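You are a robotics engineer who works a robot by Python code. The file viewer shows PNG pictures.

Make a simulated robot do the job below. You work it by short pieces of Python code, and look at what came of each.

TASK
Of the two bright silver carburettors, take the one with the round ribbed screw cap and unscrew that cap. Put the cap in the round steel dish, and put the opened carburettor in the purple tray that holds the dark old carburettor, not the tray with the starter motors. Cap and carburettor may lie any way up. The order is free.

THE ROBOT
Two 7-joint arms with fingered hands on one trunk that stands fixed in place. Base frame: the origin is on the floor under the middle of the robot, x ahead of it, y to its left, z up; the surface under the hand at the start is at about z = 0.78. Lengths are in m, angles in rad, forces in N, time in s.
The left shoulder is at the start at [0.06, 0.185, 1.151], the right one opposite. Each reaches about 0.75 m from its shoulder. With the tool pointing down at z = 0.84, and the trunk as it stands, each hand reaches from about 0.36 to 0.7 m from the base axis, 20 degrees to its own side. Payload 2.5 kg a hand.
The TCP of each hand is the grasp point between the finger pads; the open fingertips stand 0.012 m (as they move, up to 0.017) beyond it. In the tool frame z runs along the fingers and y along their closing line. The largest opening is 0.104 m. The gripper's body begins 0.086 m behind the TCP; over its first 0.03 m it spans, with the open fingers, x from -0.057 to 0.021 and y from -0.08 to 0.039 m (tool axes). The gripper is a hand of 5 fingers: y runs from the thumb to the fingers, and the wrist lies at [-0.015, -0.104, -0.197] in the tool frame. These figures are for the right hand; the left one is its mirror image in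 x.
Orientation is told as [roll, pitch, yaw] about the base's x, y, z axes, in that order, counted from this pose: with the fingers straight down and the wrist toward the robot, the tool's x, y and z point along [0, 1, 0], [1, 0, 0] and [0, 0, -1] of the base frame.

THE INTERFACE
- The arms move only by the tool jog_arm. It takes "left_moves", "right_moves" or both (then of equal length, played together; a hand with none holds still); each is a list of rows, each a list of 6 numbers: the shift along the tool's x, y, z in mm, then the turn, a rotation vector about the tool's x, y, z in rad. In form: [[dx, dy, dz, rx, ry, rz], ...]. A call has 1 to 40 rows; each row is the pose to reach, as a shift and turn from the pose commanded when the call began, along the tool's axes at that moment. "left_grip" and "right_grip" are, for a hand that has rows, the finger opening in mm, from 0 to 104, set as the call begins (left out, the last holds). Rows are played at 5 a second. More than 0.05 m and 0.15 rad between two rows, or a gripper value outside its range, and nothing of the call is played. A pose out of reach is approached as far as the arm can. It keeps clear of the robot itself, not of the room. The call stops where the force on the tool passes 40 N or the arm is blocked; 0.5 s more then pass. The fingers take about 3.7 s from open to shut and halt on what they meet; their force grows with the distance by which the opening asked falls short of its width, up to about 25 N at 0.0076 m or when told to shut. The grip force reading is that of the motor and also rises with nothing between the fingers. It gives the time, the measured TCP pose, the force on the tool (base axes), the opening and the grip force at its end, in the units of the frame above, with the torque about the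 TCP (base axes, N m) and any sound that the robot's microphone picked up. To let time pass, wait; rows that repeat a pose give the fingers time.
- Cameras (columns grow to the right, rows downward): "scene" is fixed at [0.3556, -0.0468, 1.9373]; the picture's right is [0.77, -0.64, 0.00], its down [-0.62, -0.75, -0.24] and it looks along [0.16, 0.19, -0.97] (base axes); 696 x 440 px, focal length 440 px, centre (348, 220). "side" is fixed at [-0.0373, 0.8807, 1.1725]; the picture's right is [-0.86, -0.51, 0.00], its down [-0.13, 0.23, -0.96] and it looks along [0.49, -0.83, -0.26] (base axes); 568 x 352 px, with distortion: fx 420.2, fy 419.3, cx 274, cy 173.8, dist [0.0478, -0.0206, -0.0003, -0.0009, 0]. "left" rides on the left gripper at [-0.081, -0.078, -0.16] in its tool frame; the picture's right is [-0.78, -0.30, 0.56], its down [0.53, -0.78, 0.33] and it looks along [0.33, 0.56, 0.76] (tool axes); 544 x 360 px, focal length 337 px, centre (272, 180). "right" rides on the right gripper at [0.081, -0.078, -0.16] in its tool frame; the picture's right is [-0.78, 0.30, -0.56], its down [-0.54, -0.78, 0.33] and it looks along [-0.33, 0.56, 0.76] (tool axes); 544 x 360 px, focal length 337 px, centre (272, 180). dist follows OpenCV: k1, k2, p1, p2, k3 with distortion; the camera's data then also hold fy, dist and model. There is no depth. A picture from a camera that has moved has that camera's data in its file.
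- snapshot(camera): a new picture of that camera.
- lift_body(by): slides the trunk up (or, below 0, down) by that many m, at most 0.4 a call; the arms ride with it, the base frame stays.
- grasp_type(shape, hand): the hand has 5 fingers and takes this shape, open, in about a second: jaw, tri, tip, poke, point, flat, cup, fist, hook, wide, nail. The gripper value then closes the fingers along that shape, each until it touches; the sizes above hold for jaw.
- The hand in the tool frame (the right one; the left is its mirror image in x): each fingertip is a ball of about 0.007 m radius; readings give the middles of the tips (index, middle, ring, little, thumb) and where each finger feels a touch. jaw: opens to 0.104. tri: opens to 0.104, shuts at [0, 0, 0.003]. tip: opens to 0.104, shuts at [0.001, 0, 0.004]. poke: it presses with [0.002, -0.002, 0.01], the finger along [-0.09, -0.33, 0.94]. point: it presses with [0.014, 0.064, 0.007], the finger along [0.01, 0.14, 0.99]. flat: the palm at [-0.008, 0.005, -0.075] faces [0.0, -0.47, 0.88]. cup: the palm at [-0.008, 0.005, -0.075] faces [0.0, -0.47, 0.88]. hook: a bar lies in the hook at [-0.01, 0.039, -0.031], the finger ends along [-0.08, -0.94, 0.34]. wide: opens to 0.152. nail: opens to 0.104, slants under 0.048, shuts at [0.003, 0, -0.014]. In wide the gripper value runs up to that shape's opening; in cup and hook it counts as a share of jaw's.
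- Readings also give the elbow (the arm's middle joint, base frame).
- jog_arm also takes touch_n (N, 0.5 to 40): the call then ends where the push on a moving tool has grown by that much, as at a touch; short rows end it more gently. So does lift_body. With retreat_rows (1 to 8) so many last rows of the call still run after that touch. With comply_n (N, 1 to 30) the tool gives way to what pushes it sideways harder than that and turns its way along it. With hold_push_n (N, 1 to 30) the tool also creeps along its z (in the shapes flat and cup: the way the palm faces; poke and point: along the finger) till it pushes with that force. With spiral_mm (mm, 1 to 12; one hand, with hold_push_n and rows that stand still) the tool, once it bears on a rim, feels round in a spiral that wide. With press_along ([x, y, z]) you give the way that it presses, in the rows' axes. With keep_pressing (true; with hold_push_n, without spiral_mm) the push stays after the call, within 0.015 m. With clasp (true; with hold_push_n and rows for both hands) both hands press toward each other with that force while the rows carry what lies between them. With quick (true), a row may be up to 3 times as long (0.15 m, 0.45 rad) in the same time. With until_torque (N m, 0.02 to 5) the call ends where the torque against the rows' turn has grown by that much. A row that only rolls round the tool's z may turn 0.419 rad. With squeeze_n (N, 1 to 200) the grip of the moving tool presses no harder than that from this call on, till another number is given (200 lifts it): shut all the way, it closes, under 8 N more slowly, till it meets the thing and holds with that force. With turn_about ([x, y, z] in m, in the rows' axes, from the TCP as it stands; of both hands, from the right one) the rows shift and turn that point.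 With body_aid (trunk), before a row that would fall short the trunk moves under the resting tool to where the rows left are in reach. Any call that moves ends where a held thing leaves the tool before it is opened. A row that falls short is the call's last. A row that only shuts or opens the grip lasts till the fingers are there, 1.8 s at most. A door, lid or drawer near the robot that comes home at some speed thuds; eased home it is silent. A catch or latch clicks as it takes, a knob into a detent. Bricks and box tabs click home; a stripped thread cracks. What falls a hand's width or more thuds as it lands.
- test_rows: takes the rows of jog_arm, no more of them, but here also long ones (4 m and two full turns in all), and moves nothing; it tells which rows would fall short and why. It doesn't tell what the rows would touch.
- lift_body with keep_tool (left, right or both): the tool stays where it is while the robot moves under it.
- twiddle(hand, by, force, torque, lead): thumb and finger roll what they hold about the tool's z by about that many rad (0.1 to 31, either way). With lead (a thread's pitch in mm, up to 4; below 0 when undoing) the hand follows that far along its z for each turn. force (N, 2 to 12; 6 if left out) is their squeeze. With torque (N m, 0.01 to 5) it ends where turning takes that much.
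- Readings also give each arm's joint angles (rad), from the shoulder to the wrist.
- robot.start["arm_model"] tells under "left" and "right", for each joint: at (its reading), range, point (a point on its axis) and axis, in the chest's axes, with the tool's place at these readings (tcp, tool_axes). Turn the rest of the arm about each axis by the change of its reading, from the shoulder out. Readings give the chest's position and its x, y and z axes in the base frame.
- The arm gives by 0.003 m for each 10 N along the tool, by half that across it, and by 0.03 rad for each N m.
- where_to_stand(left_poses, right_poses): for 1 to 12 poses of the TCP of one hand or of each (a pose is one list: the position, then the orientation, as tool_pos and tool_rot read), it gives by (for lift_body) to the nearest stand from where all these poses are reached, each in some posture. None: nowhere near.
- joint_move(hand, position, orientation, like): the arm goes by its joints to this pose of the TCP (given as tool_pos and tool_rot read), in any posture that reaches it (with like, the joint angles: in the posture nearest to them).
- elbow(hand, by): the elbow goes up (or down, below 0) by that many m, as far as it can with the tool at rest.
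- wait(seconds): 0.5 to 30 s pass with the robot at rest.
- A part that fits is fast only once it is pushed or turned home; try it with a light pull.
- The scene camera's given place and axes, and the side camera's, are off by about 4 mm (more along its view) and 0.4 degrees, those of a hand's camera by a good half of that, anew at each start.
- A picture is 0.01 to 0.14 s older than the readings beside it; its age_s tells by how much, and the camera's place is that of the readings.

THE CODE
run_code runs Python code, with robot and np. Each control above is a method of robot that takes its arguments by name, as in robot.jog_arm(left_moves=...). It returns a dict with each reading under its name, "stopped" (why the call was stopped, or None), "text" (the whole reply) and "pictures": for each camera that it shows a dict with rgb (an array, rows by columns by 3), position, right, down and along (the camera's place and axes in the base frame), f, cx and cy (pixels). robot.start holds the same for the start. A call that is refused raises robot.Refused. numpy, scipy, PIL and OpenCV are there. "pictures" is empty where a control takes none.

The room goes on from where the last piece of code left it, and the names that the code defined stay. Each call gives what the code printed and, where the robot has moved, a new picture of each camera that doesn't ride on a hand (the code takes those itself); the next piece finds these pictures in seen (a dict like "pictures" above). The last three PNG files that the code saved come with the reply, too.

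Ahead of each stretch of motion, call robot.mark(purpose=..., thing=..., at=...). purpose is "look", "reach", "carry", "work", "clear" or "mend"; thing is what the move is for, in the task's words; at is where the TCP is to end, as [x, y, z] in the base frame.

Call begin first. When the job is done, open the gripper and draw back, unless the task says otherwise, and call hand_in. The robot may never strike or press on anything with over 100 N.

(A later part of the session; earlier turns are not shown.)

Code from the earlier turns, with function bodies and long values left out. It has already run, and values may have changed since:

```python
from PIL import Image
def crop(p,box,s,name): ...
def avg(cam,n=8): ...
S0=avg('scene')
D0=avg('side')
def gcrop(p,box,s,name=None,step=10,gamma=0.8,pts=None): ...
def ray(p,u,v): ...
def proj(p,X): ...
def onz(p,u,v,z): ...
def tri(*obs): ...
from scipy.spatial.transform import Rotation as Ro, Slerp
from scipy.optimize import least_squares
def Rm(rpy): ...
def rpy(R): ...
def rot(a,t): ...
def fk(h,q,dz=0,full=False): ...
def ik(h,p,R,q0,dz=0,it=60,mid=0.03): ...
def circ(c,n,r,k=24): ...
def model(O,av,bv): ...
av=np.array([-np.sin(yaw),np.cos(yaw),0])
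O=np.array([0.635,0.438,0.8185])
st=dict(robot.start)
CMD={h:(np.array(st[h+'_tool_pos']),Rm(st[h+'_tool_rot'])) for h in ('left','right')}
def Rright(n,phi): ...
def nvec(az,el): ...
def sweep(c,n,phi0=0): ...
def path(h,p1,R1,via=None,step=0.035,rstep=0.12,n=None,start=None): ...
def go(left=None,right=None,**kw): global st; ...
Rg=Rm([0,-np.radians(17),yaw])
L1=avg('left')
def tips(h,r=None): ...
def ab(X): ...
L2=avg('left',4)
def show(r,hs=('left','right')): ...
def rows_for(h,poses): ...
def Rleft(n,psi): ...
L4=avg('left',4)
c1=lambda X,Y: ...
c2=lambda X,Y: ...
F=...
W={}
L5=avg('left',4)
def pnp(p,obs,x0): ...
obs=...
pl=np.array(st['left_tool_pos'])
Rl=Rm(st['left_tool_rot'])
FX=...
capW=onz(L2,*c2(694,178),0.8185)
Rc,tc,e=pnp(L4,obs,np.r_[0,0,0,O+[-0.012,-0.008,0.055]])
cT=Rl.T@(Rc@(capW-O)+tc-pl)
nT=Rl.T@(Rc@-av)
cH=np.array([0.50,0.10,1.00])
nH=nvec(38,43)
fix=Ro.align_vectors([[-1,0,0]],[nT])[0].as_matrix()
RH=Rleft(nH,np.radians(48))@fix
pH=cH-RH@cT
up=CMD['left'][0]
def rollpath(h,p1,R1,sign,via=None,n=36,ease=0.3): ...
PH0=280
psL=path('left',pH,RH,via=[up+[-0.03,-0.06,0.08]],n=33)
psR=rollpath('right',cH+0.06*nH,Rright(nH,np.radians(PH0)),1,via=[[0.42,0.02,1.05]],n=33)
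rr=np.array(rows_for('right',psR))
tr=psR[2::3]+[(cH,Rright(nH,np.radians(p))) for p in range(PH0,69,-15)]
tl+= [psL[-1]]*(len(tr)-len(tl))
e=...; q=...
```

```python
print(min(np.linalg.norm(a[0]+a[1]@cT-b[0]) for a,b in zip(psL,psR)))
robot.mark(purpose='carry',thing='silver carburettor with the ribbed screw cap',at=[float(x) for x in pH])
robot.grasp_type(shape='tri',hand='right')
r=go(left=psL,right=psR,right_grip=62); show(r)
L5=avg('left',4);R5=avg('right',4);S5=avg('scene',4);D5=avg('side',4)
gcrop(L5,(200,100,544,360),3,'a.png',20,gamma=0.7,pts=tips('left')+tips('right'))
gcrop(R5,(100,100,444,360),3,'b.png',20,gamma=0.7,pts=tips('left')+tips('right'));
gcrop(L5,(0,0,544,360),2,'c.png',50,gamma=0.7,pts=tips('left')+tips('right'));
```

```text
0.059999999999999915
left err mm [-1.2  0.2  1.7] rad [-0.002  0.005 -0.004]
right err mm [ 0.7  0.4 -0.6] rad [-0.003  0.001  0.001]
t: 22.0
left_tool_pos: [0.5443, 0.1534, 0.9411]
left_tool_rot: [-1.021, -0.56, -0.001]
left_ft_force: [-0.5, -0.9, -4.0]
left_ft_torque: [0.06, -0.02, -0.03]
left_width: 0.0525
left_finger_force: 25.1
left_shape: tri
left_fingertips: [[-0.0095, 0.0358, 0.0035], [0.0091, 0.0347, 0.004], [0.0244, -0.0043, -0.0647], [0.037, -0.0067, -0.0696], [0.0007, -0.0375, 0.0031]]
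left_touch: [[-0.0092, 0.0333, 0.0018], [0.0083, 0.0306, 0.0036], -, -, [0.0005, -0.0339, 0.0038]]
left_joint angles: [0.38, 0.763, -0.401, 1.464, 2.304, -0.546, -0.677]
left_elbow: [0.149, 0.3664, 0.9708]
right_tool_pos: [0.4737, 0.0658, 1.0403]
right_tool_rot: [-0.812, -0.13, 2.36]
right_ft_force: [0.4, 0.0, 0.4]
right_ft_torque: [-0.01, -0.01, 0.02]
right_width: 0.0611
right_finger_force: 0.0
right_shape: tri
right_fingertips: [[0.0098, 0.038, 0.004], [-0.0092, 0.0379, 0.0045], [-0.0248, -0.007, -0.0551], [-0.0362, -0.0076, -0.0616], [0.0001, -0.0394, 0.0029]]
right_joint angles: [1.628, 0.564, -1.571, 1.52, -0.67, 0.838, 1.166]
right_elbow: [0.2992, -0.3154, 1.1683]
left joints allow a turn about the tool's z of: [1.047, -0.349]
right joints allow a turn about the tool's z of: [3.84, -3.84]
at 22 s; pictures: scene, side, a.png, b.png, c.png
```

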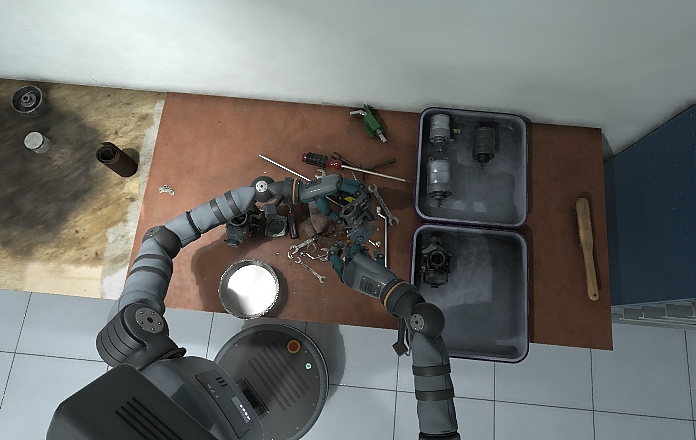

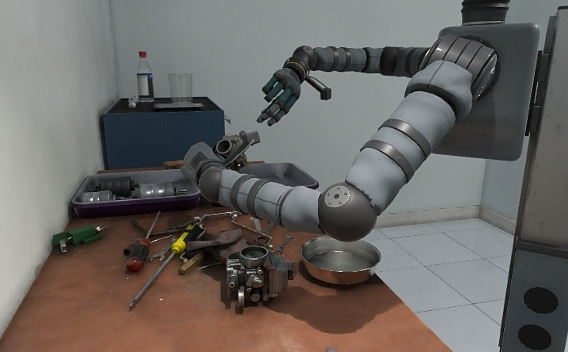

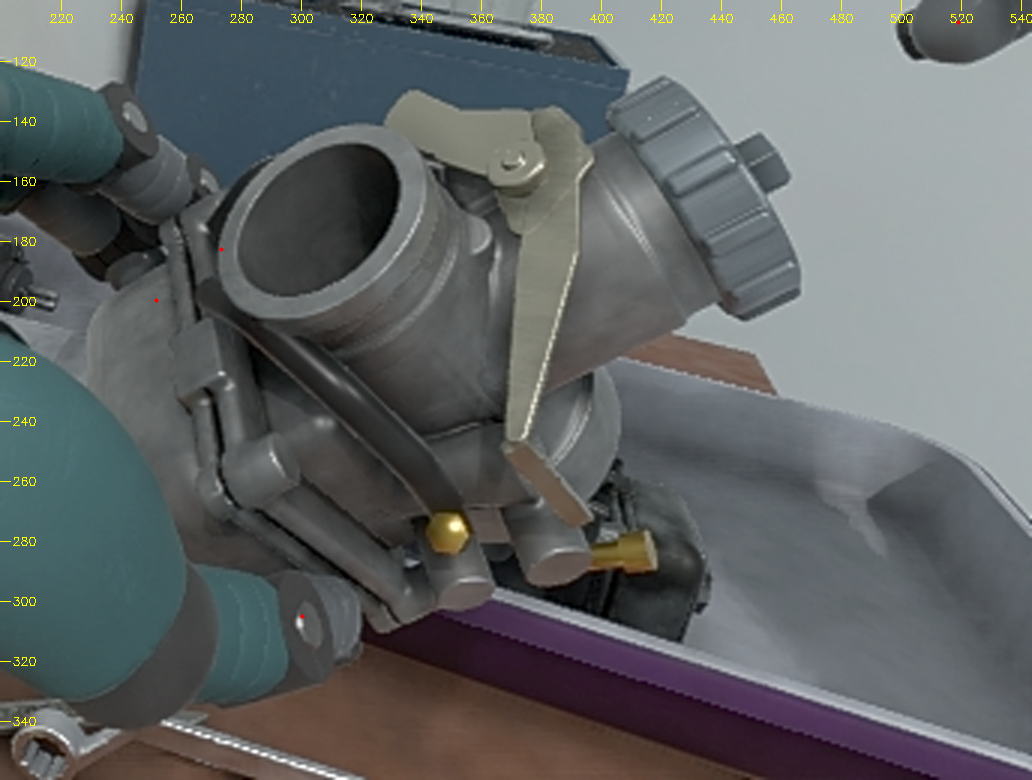

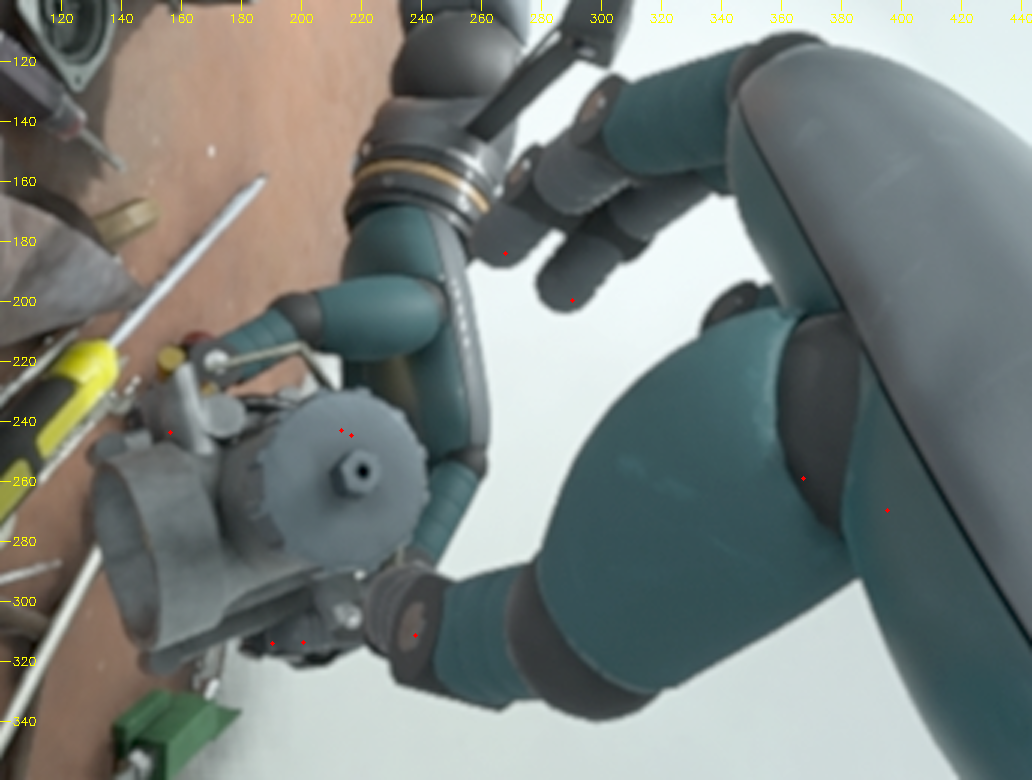

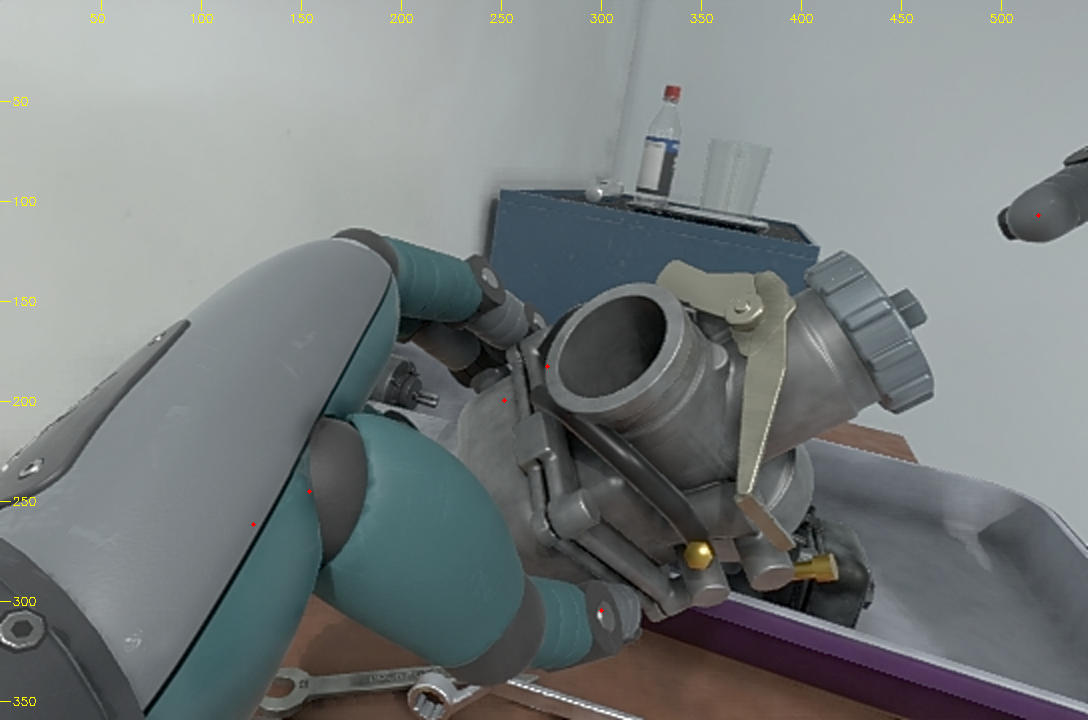

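```python
c3=lambda X,Y:(100+X/3-.5,100+Y/3-.5)
print('crumb',proj(R5,[0.4504,0.4322,0.7804]),c3(211,151))
pr=np.array(st['right_tool_pos']);Rr=Rm(st['right_tool_rot']);pl=np.array(st['left_tool_pos']);Rl=Rm(st['left_tool_rot'])
print('idx',proj(R5,pr+Rr@[0.009,0.038,0.0043]),c3(502,238),'mid',proj(R5,pr+Rr@[-0.009,0.038,0.0043]),c3(567,283))
def corrR(p):
    p=dict(p); p['cx']-=1.0; p['cy']-=3.0; return p
R5c=corrR(R5)
print('nip',tri((R5,*c3(363,471)),(L5,*c2(776,154))),tri((R5c,*c3(363,471)),(L5,*c2(776,154))))
obs={k:c2(*v) for k,v in dict(bore=(319,219),screw=(448,533),pivot=(513,160),lever=(517,445),pipe=(655,549),nip=(776,154),idle=(466,595),idle2=(557,566),levfar=(413,90)).items()}
x0=np.r_[Ro.from_matrix(Rl@Rg.T).as_rotvec(),pl+Rl@[-0.04,0,0]]
Rc,tc,e=pnp(L5,obs,x0); print(e,'nip',Rc@(W['nip']-O)+tc,'cap',Rc@(capW-O)+tc,'n',Rc@-av,nH)
def capmodel(c,n):
    pts=[(*p,(0,255,0)) for p in circ(c+0.005*n,n,0.0205,36)+circ(c-0.005*n,n,0.0205,36)]
    pts+=[(*(c+t*n),(255,0,0)) for t in (0.0125,0.005,0,-0.01,-0.02,-0.03,-0.04,-0.05)]
    pts+=[(*p,(0,255,255)) for p in circ(c-0.028*n,n,0.0165,36)]
    return pts
n1=Rc@-av; nip=tri((R5c,*c3(363,471)),(L5,*c2(776,154)))[0]; cc=nip-0.0125*n1; print(cc)
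gcrop(L5,(350,105,490,245),7,'a.png',20,gamma=0.7,pts=capmodel(cc,n1))
gcrop(R5c,(120,200,260,335),7,'b.png',20,gamma=0.7,pts=capmodel(cc,n1))
a=gcrop(S5,(325,185,385,275),9,None,20,gamma=0.6,pts=capmodel(cc,n1)[::2]+tips('right')); b=gcrop(D5,(215,90,275,180),9,None,20,gamma=0.6,pts=capmodel(cc,n1)[::2]+tips('right'))
Image.fromarray(np.hstack([a,b])).save('c.png')
```

```text
crumb [171.65410405 153.12039777] (169.83333333333331, 149.83333333333334)
idx [268.77951805 184.69223897] (266.83333333333337, 178.83333333333331) mid [290.26508913 199.3800105 ] (288.5, 193.83333333333331)
nip (array([0.4954, 0.0904, 1.0062]), [0.002, 0.002]) (array([0.4966, 0.0891, 1.0067]), [0.0012, 0.0012])
0.6280955886088577 nip [0.4950496  0.09287686 1.00817835] cap [0.49974069 0.10004144 0.99969628] n [-0.43389386 -0.58470419  0.68546126] [-0.4502663  -0.57631458  0.68199836]
[0.50202367 0.0964088  0.99813173]
at 22 s; pictures: a.png, b.png, c.png
```

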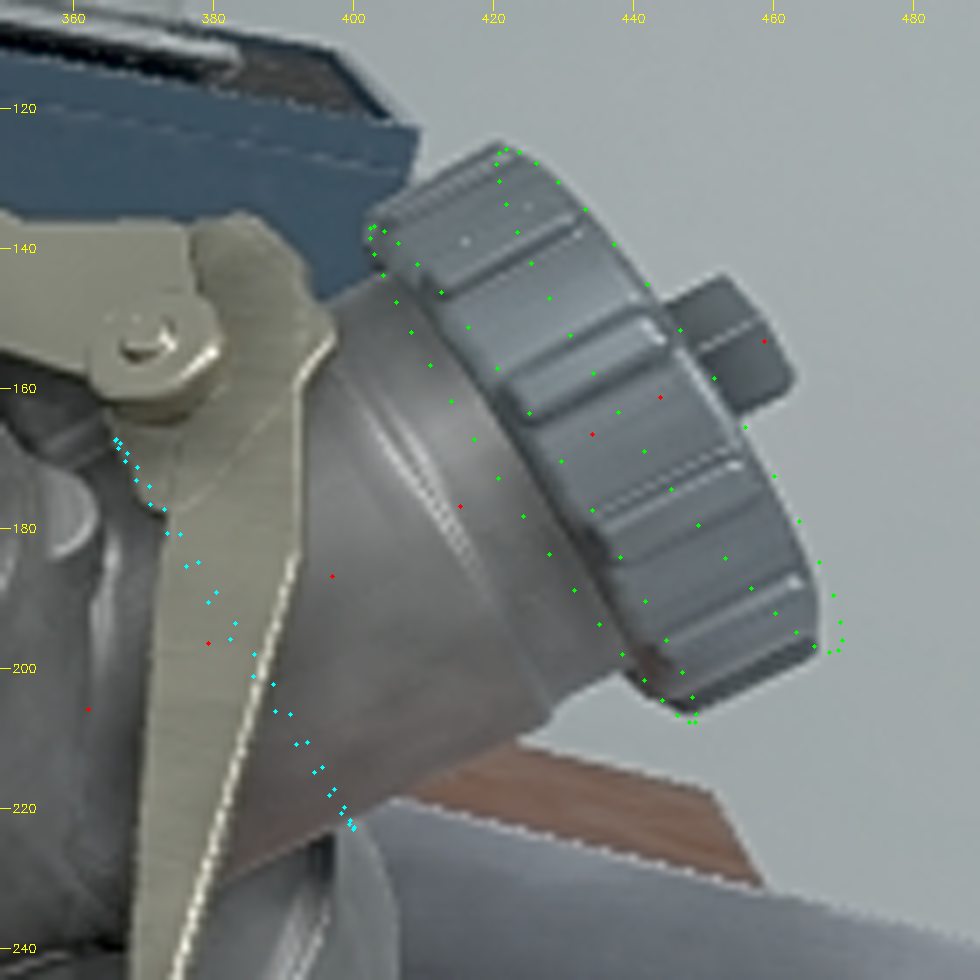

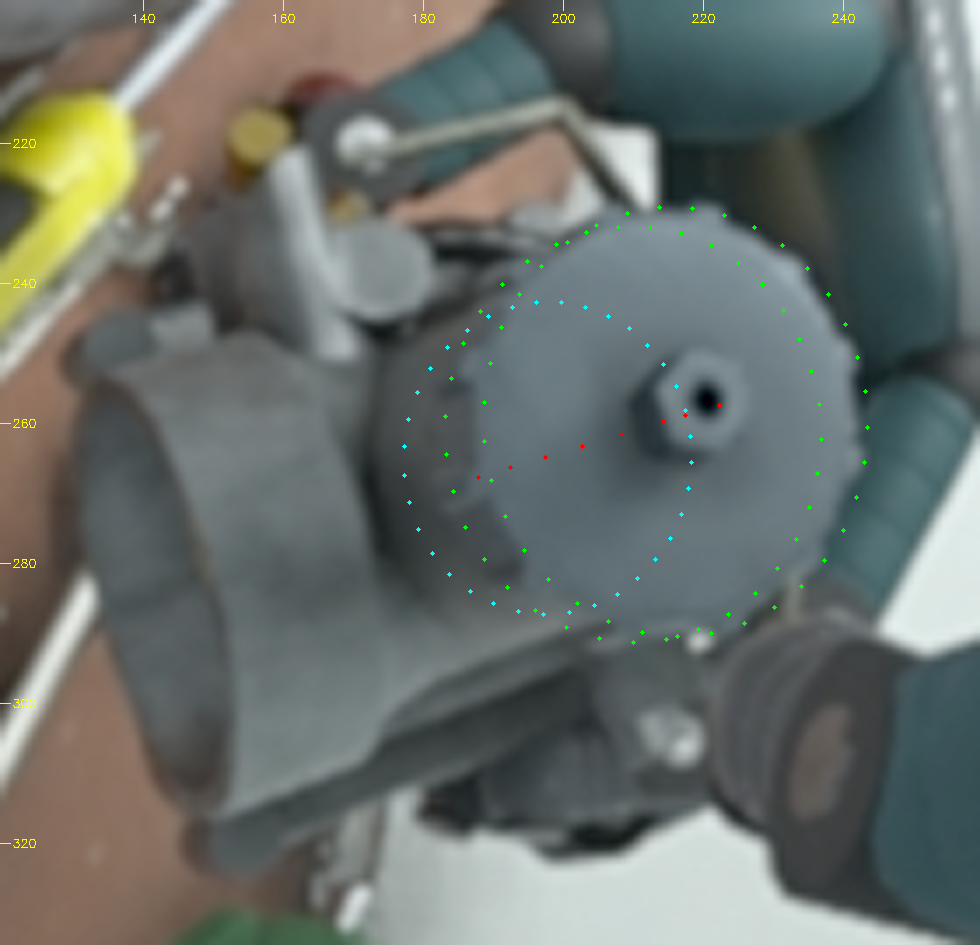

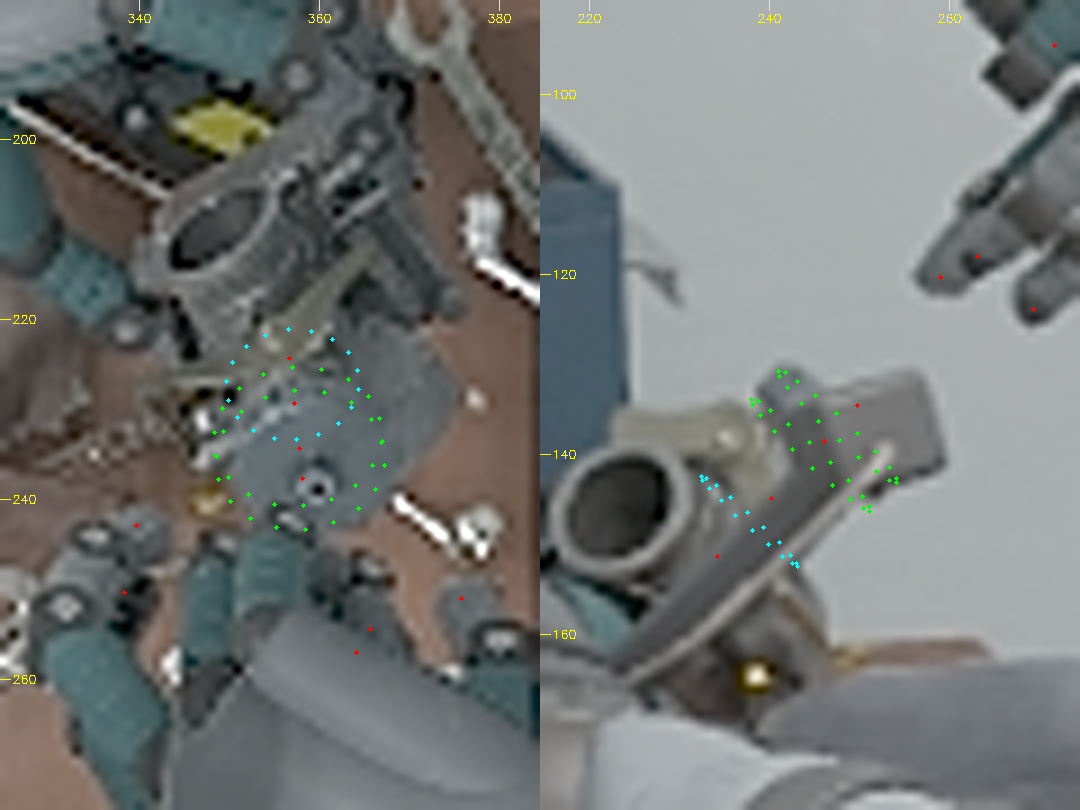

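```python
def corrR(p):
    p=dict(p); p['cx']-=1.8; p['cy']-=4.3; return p
def corrL(p):
    p=dict(p); p['cx']+=0.3; p['cy']-=1.3; return p
nip,e=tri((corrR(R5),220.4,256.5),(corrL(L5),457.5,151.8)); print(nip,e)
nC=(n1+nH)/np.linalg.norm(n1+nH); cC=nip-0.0125*nC; print(cC,nC)
offR=np.array([-0.0005,-0.0003,0.0005])
PH0=300
tgt=cC+0.002*nC+offR
ps=path('right',tgt,Rright(nC,np.radians(PH0)),via=[tgt+0.03*nC],step=0.012)
robot.mark(purpose='reach',thing='round ribbed screw cap',at=[float(x) for x in tgt])
r=go(right=ps); show(r)
def look(tag=None):
    global Lc,Rc_
    Lc=corrL(avg('left',3));Rc_=corrR(avg('right',3))
    gcrop(Lc,(230,60,544,330),3,'a.png',20,gamma=0.7,pts=tips('left')+tips('right'))
    gcrop(Rc_,(120,120,400,360),3,'b.png',20,gamma=0.7,pts=tips('right')+[(*(np.array(st['right_tool_pos'])+Rm(st['right_tool_rot'])@[0,0,z]),(0,255,0)) for z in(-0.0105,-0.003)])
look()
```

```text
[0.4971 0.0892 1.0063] [0.0003, 0.0003]
[0.50262624 0.09645669 0.997753  ] [-0.44209945 -0.58053481  0.68375976]
right err mm [-2.1 -1.2 -0.3] rad [ 0.004  0.002 -0.004]
t: 24.5
left_tool_pos: [0.5446, 0.1519, 0.9403]
left_tool_rot: [-1.026, -0.564, -0.003]
left_ft_force: [0.5, 0.1, -4.5]
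left_ft_torque: [0.08, 0.0, 0.01]
left_width: 0.0525
left_finger_force: 24.9
left_shape: tri
left_fingertips: [[-0.0095, 0.0358, 0.0035], [0.0091, 0.0347, 0.004], [0.0244, -0.0043, -0.0647], [0.037, -0.0067, -0.0696], [0.0007, -0.0375, 0.0031]]
left_touch: [[-0.009, 0.0332, 0.001], [0.0096, 0.031, 0.0024], -, -, [-0.0003, -0.0344, 0.0036]]
left_joint angles: [0.379, 0.756, -0.394, 1.459, 2.307, -0.552, -0.686]
left_elbow: [0.1519, 0.3655, 0.9707]
right_tool_pos: [0.4991, 0.0938, 0.9993]
right_tool_rot: [-0.744, -0.368, 2.115]
right_ft_force: [-1.4, -0.6, -0.7]
right_ft_torque: [-0.01, -0.01, -0.04]
right_width: 0.0611
right_finger_force: 0.0
right_shape: tri
right_fingertips: [[0.0098, 0.038, 0.004], [-0.0092, 0.0379, 0.0045], [-0.0248, -0.007, -0.0551], [-0.0362, -0.0076, -0.0616], [0.0001, -0.0394, 0.0029]]
right_joint angles: [1.464, 0.503, -1.567, 1.45, -0.604, 0.609, 1.236]
right_elbow: [0.3009, -0.2956, 1.126]
right joints allow a turn about the tool's z of: [3.84, -4.189]
at 25 s; pictures: scene, side, a.png, b.png
```

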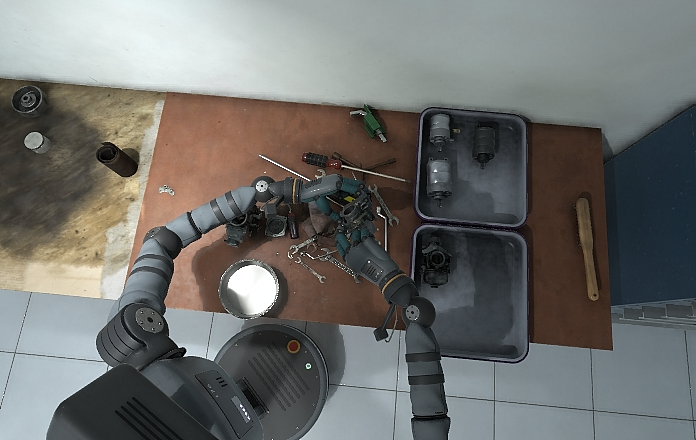

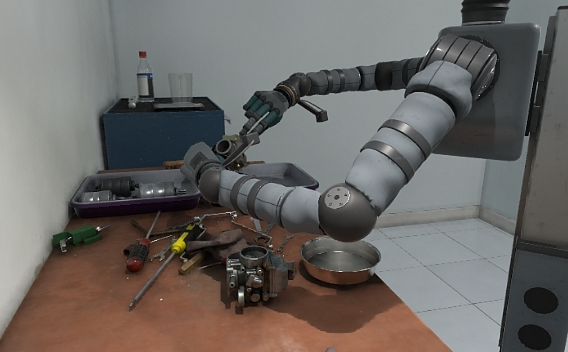

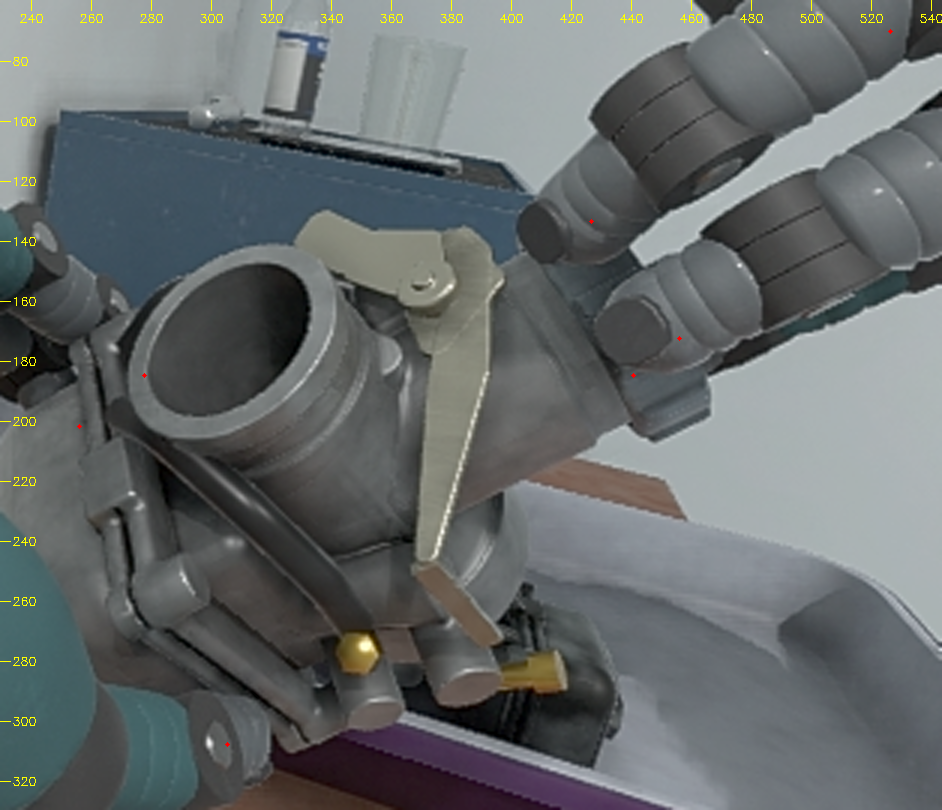

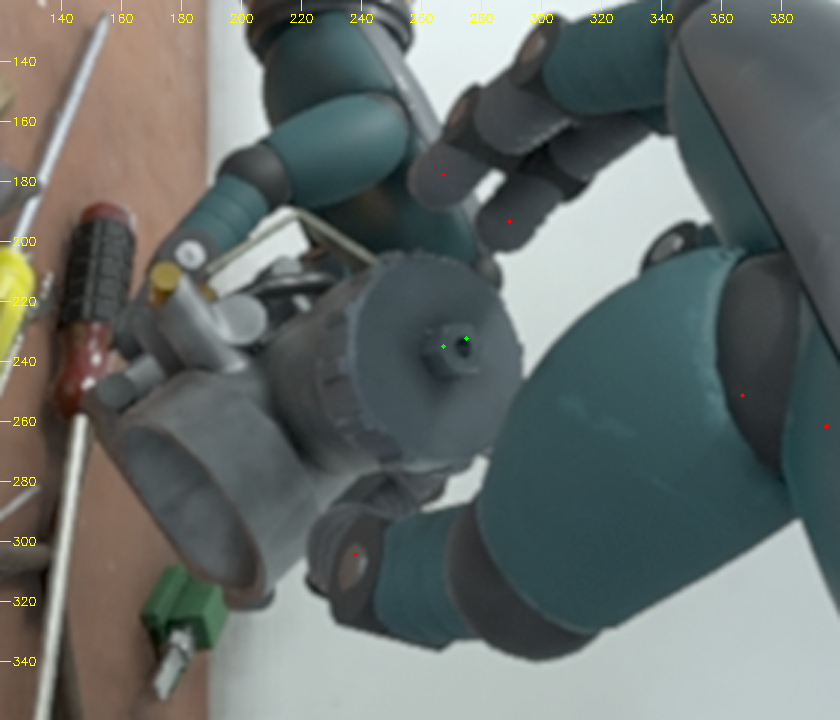

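```python
cl=lambda X,Y:np.array((230+X/3-.5,60+Y/3-.5)); cr=lambda X,Y:np.array((120+X/3-.5,120+Y/3-.5))
pr=np.array(st['right_tool_pos']);Rr=Rm(st['right_tool_rot'])
def f(x):
    N=pr+Rr@x[:3]; Lp=dict(Lc); Lp['position']=Lc['position']+x[3:]
    return np.r_[proj(Rc_,N)-cr(463,347),proj(Lp,N)-[457.5,151.8],(proj(Lp,pr+Rr@[0.009,0.038,0.0043])-cl(674,312))/2,(proj(Lp,pr+Rr@[-0.009,0.038,0.0043])-cl(580,207))/2,x[3:]/0.002]
s=least_squares(f,np.r_[0,0,-0.01,0,0,0]); print(s.x.round(4),s.fun.round(1))
gcrop(Lc,(370,70,520,220),6,'a.png',20,gamma=0.7,pts=[pr+Rr@[sx*0.009,0.038,0.0043]-s.x[3:] for sx in(1,-1)])
gcrop(Rc_,(210,150,330,330),5,'b.png',20,gamma=0.6,pts=capmodel(pr+Rr@(s.x[:3]+[0,0,0.0125]),-Rr[:,2]));
```

```text
[-0.0019  0.0001 -0.0069 -0.0011 -0.0007 -0.0021] [ 0.2  0.  -0.   0.1 -1.1  0.6  1.3 -0.4 -0.6 -0.4 -1. ]
at 25 s; pictures: a.png, b.png
```

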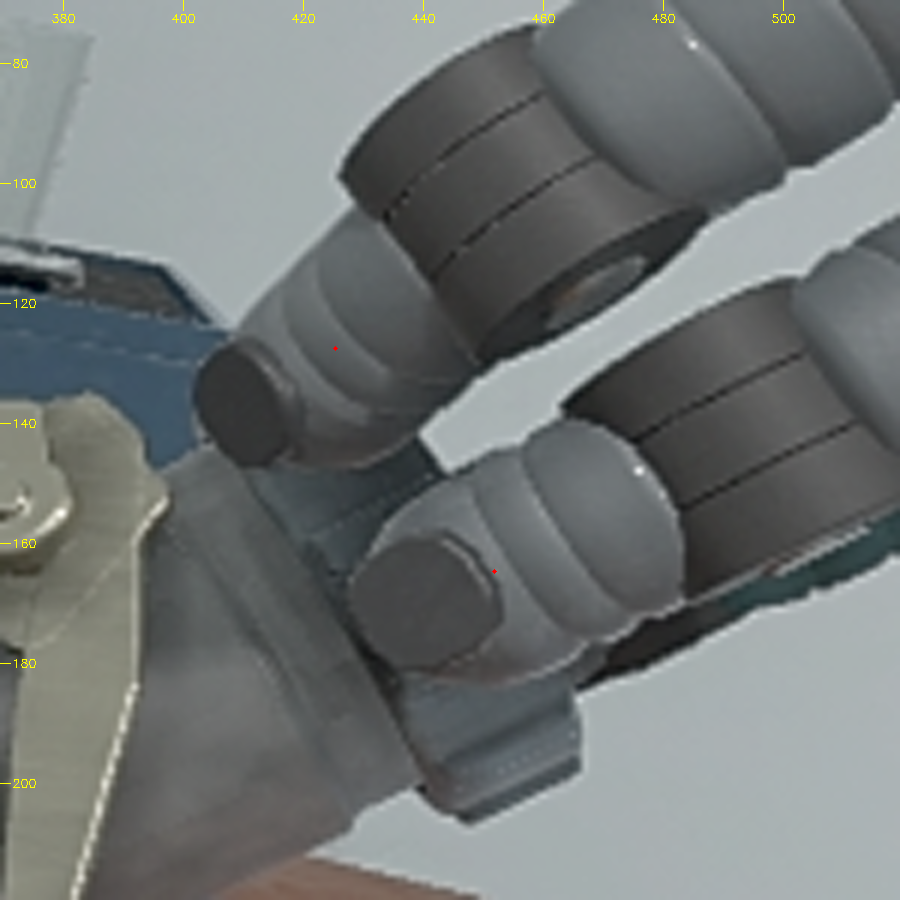

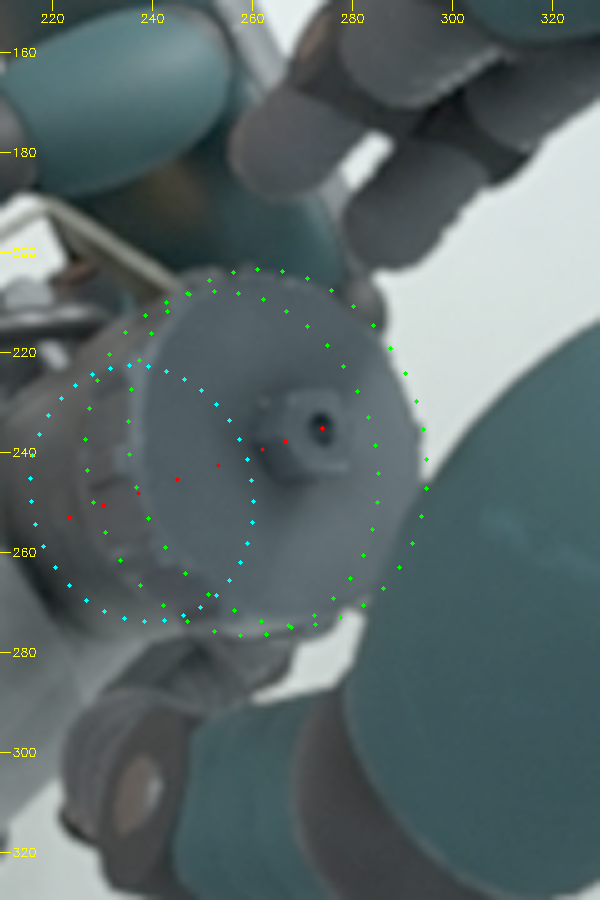

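```python
p0,R0=CMD['right']; p1=p0+R0@np.array([-0.0017,0,0.003])
robot.mark(purpose='reach',thing='round ribbed screw cap',at=[float(x) for x in p1])
r=go(right=[(p1,R0)]*7,right_grip=0); show(r); look()
```

```text
right err mm [-0.9 -2.1 -0.2] rad [ 0.004  0.002 -0.004]
t: 26.4
left_tool_pos: [0.5445, 0.1518, 0.9405]
left_tool_rot: [-1.025, -0.564, -0.002]
left_ft_force: [-0.4, 0.2, -4.0]
left_mean force: [0.07, -0.23, -4.49]
left_ft_torque: [0.07, -0.09, 0.04]
left_width: 0.0525
left_finger_force: 24.8
left_shape: tri
left_fingertips: [[-0.0095, 0.0358, 0.0035], [0.0091, 0.0347, 0.004], [0.0244, -0.0043, -0.0647], [0.037, -0.0067, -0.0696], [0.0007, -0.0375, 0.0031]]
left_touch: [[-0.0091, 0.0335, 0.0007], [0.0089, 0.0314, 0.003], -, -, [0.0002, -0.0342, 0.0042]]
left_joint angles: [0.379, 0.756, -0.394, 1.461, 2.307, -0.552, -0.686]
left_elbow: [0.1519, 0.3655, 0.9707]
right_tool_pos: [0.503, 0.0949, 0.9984]
right_tool_rot: [-0.744, -0.368, 2.115]
right_ft_force: [-0.1, -0.2, -0.2]
right_mean force: [0.06, 0.06, -0.14]
right_ft_torque: [0.0, 0.03, -0.06]
right_width: 0.0318
right_finger_force: 20.5
right_shape: tri
right_fingertips: [[0.0097, 0.022, 0.0037], [-0.0092, 0.0225, 0.0039], [-0.0249, -0.0068, -0.0593], [-0.036, -0.0082, -0.0655], [0.0003, -0.0247, 0.0031]]
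right_touch: [[0.0066, 0.0186, 0.0037], [-0.0074, 0.0196, 0.0034], -, -, [-0.0005, -0.0209, 0.0035]]
right_joint angles: [1.461, 0.489, -1.564, 1.426, -0.6, 0.616, 1.229]
right_elbow: [0.3076, -0.2931, 1.124]
right joints allow a turn about the tool's z of: [3.84, -4.189]
at 26 s; pictures: scene, side, a.png, b.png
```

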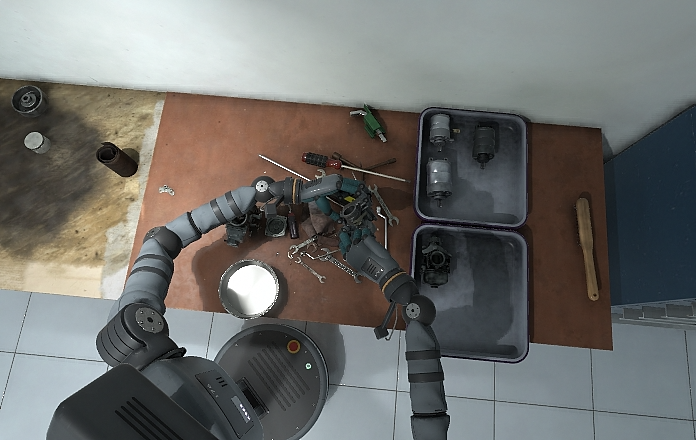

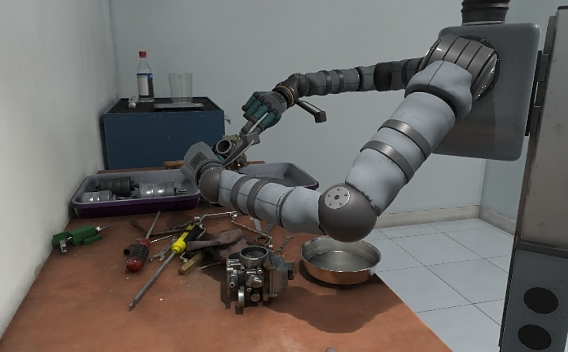

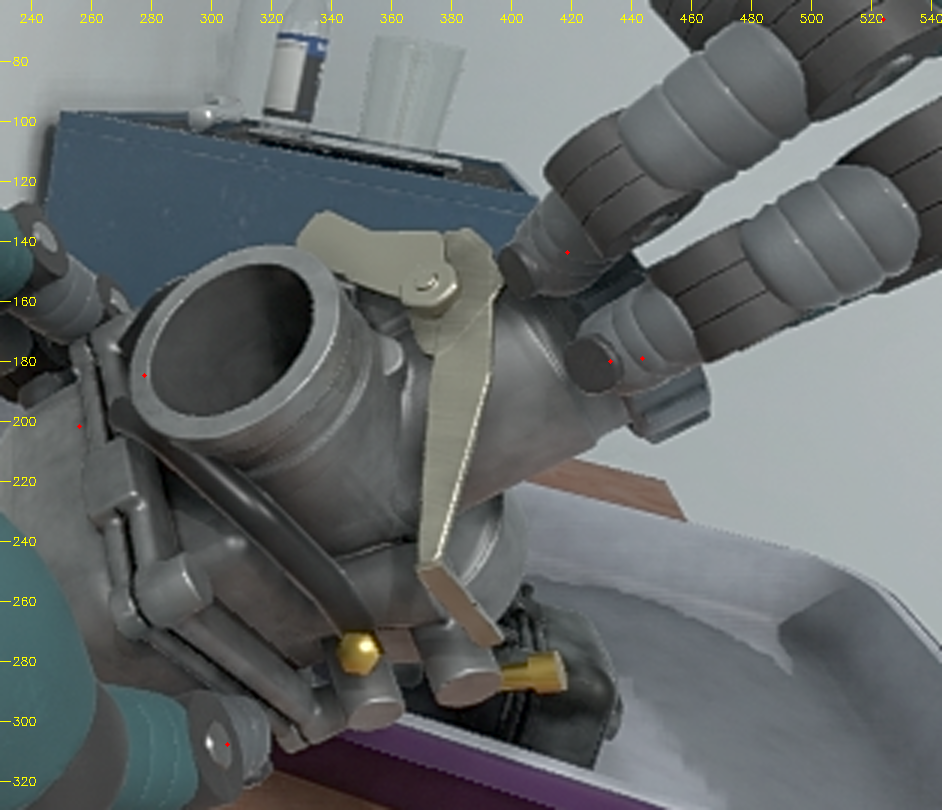

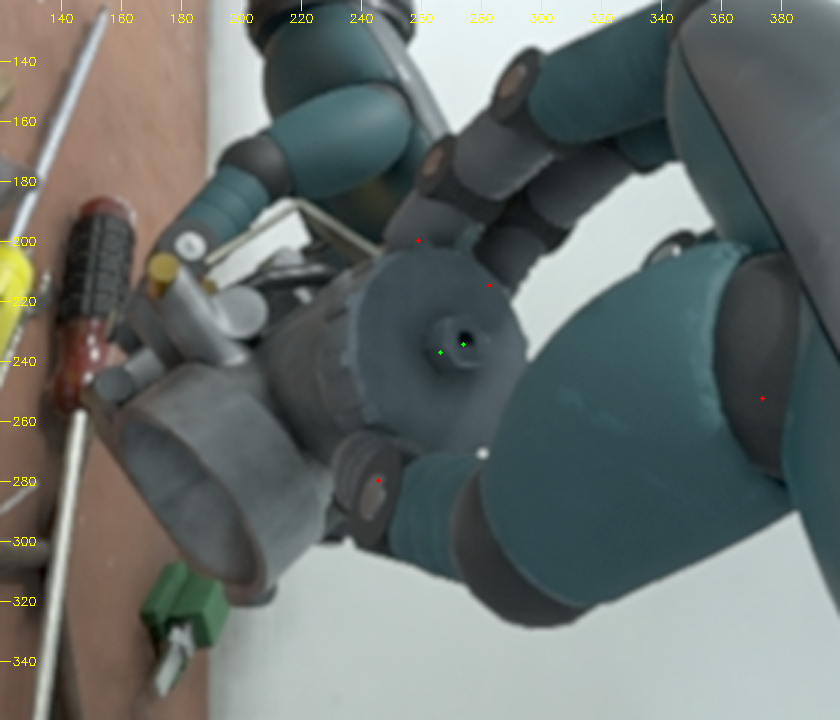

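```python
pS,RS=CMD['right']; nS=-RS[:,2]
LEAD=0.0018
def sp(deg,z0=0): return (pS+nS*(z0+LEAD*deg/360),RS@rot([0,0,1],-np.radians(deg)))
robot.mark(purpose='work',thing='round ribbed screw cap',at=[float(x) for x in pS])
r=go(right=[sp(d) for d in (1,3,6,9,13,17,21,25)],until_torque=1.2); show(r); look()
print('axial torque',np.dot(r['right_ft_torque'],nS),np.dot(r['left_ft_torque'],nS))
```

```text
right err mm [-0.7 -2.1  0.6] rad [-0.001  0.002  0.012]
t: 28.3
left_tool_pos: [0.5441, 0.152, 0.9402]
left_tool_rot: [-1.027, -0.564, -0.002]
left_ft_force: [0.5, 0.5, -3.5]
left_ft_torque: [-0.09, -0.04, 0.12]
left_width: 0.0512
left_finger_force: 25.3
left_shape: tri
left_fingertips: [[-0.0095, 0.0367, 0.0025], [0.0091, 0.0347, 0.004], [0.0244, -0.0043, -0.0647], [0.037, -0.0067, -0.0696], [0.0007, -0.0375, 0.0031]]
left_touch: [[-0.0077, 0.0314, 0.0015], [0.0089, 0.0301, 0.0032], -, -, [-0.0001, -0.0338, 0.0045]]
left_joint angles: [0.377, 0.756, -0.393, 1.461, 2.307, -0.553, -0.688]
left_elbow: [0.1532, 0.3642, 0.9716]
right_tool_pos: [0.5031, 0.0949, 0.9993]
right_tool_rot: [-0.814, -0.073, 2.424]
right_ft_force: [-0.4, -0.2, -0.2]
right_ft_torque: [0.03, 0.07, -0.1]
right_width: 0.0283
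right_finger_force: 25.5
right_shape: tri
right_fingertips: [[0.0097, 0.022, 0.0037], [-0.0103, 0.0212, 0.0043], [-0.0248, -0.0039, -0.0663], [-0.0374, -0.0053, -0.0708], [0.0026, -0.0248, 0.003]]
right_touch: [[0.0081, 0.0181, 0.0037], [-0.0081, 0.0167, 0.0036], -, -, [0.002, -0.0201, 0.0029]]
right_joint angles: [1.541, 0.374, -1.567, 1.25, -0.693, 0.923, 1.002]
right_elbow: [0.3198, -0.267, 1.1432]
right joints allow a turn about the tool's z of: [4.189, -3.665]
axial torque -0.12227639638009223 0.14506151390318467
at 28 s; pictures: scene, side, a.png, b.png
```

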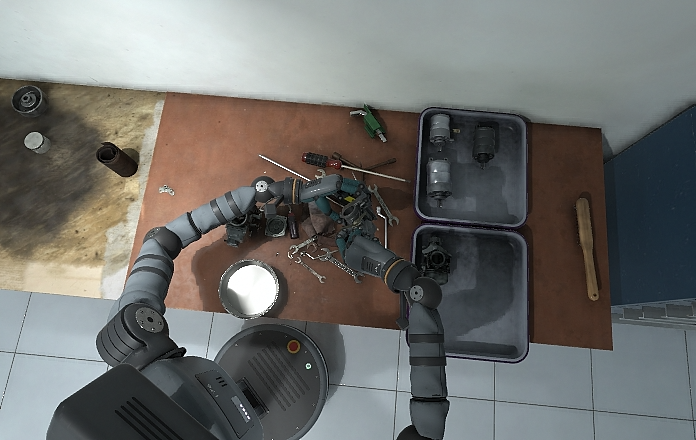

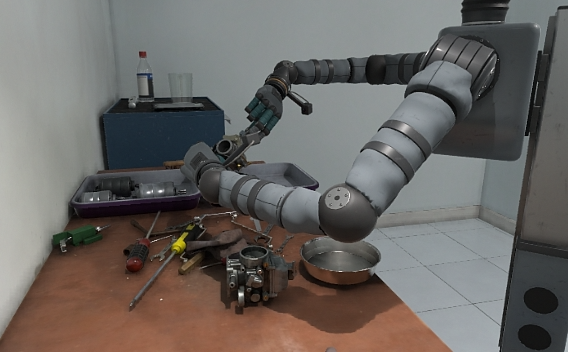

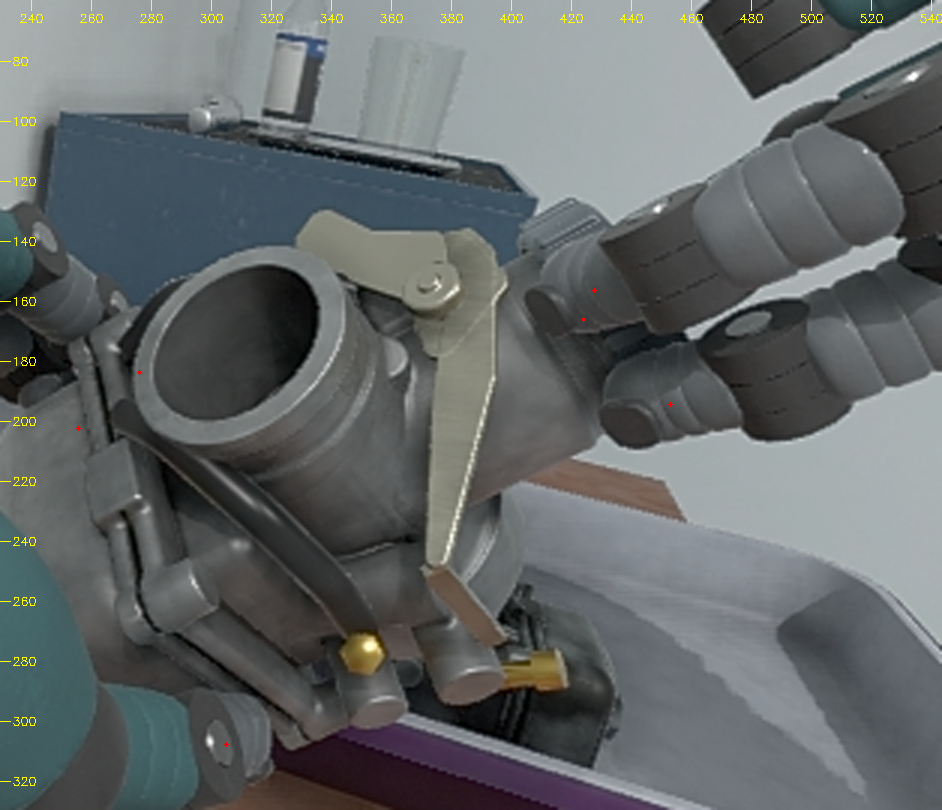

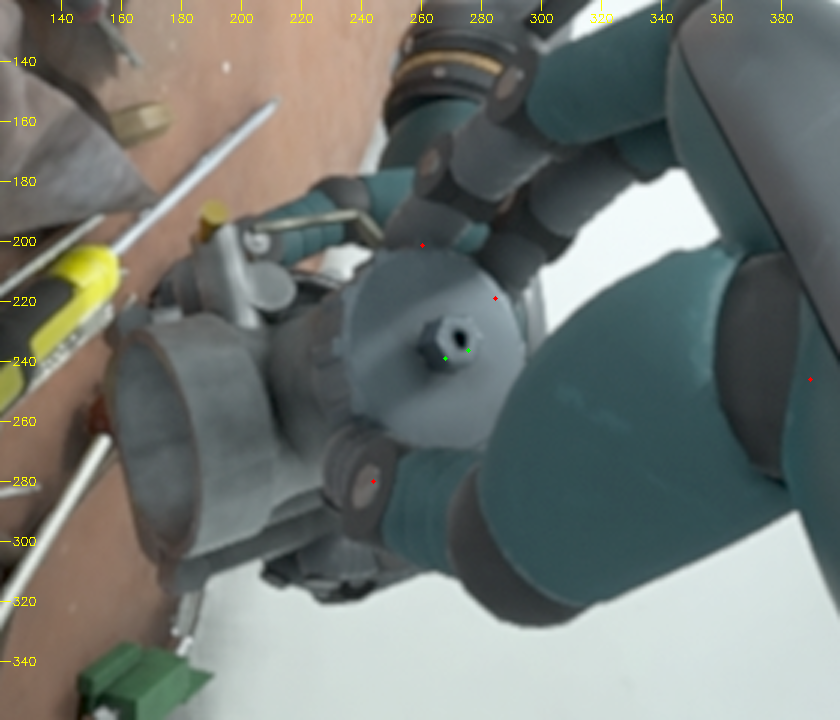

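```python
Ra=Rc_
degs=[30,39]+list(np.linspace(51,207,13))+[217,223,225]
ps=[sp(d) for d in degs]
t=robot.test_rows(right_moves=rows_for('right',ps))['text'].split('\n')[0]; print(t)
if t.startswith('every'):
    r=go(right=ps,until_torque=0.9); show(r); look()
    print('axial torque',np.dot(r['right_ft_torque'],nS),np.dot(r['left_ft_torque'],nS),'axial f',np.dot(r['right_ft_force'],nS))
    Image.fromarray(np.hstack([gcrop(x,(225,190,305,280),6,None,20,gamma=0.6) for x in (Ra,Rc_)])).save('c.png')
```

```text
every row is in reach
right err mm [-0.6 -1.5  0.3] rad [-0.005 -0.001 -0.002]
t: 32.2
left_tool_pos: [0.5443, 0.1521, 0.9406]
left_tool_rot: [-1.022, -0.565, -0.006]
left_ft_force: [-0.9, 0.4, -4.2]
left_ft_torque: [-0.02, -0.03, 0.02]
left_width: 0.0512
left_finger_force: 25.4
left_shape: tri
left_fingertips: [[-0.0076, 0.0366, 0.0047], [0.0094, 0.0348, 0.005], [0.0244, -0.0043, -0.0647], [0.037, -0.0067, -0.0696], [0.0007, -0.0381, 0.003]]
left_touch: [[-0.0082, 0.0316, 0.001], [0.0096, 0.0316, 0.0031], -, -, [0.0007, -0.034, 0.0039]]
left_joint angles: [0.386, 0.761, -0.4, 1.459, 2.304, -0.555, -0.677]
left_elbow: [0.1516, 0.3671, 0.969]
right_tool_pos: [0.5028, 0.0949, 0.9997]
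right_tool_rot: [0.8, -0.195, -0.472]
right_ft_force: [1.7, 0.1, -1.9]
right_ft_torque: [-0.02, -0.06, -0.08]
right_width: 0.0281
right_finger_force: 25.3
right_shape: tri
right_fingertips: [[0.0087, 0.0214, 0.0037], [-0.0094, 0.0215, 0.0042], [-0.0248, -0.0039, -0.0663], [-0.0374, -0.0053, -0.0708], [0.0009, -0.0246, 0.0037]]
right_touch: [[0.0088, 0.0172, 0.0048], [-0.0073, 0.0187, 0.0045], -, -, [0.0003, -0.0213, 0.0029]]
right_joint angles: [1.967, 0.112, -2.131, 1.946, -2.606, 1.22, -0.164]
right_elbow: [0.3123, -0.2001, 1.2449]
right joints allow a turn about the tool's z of: [6.283, -0.175]
axial torque -0.011026703048900296 0.039933228542965375 axial f -2.1087660834945217
at 32 s; pictures: scene, side, a.png, b.png, c.png
```

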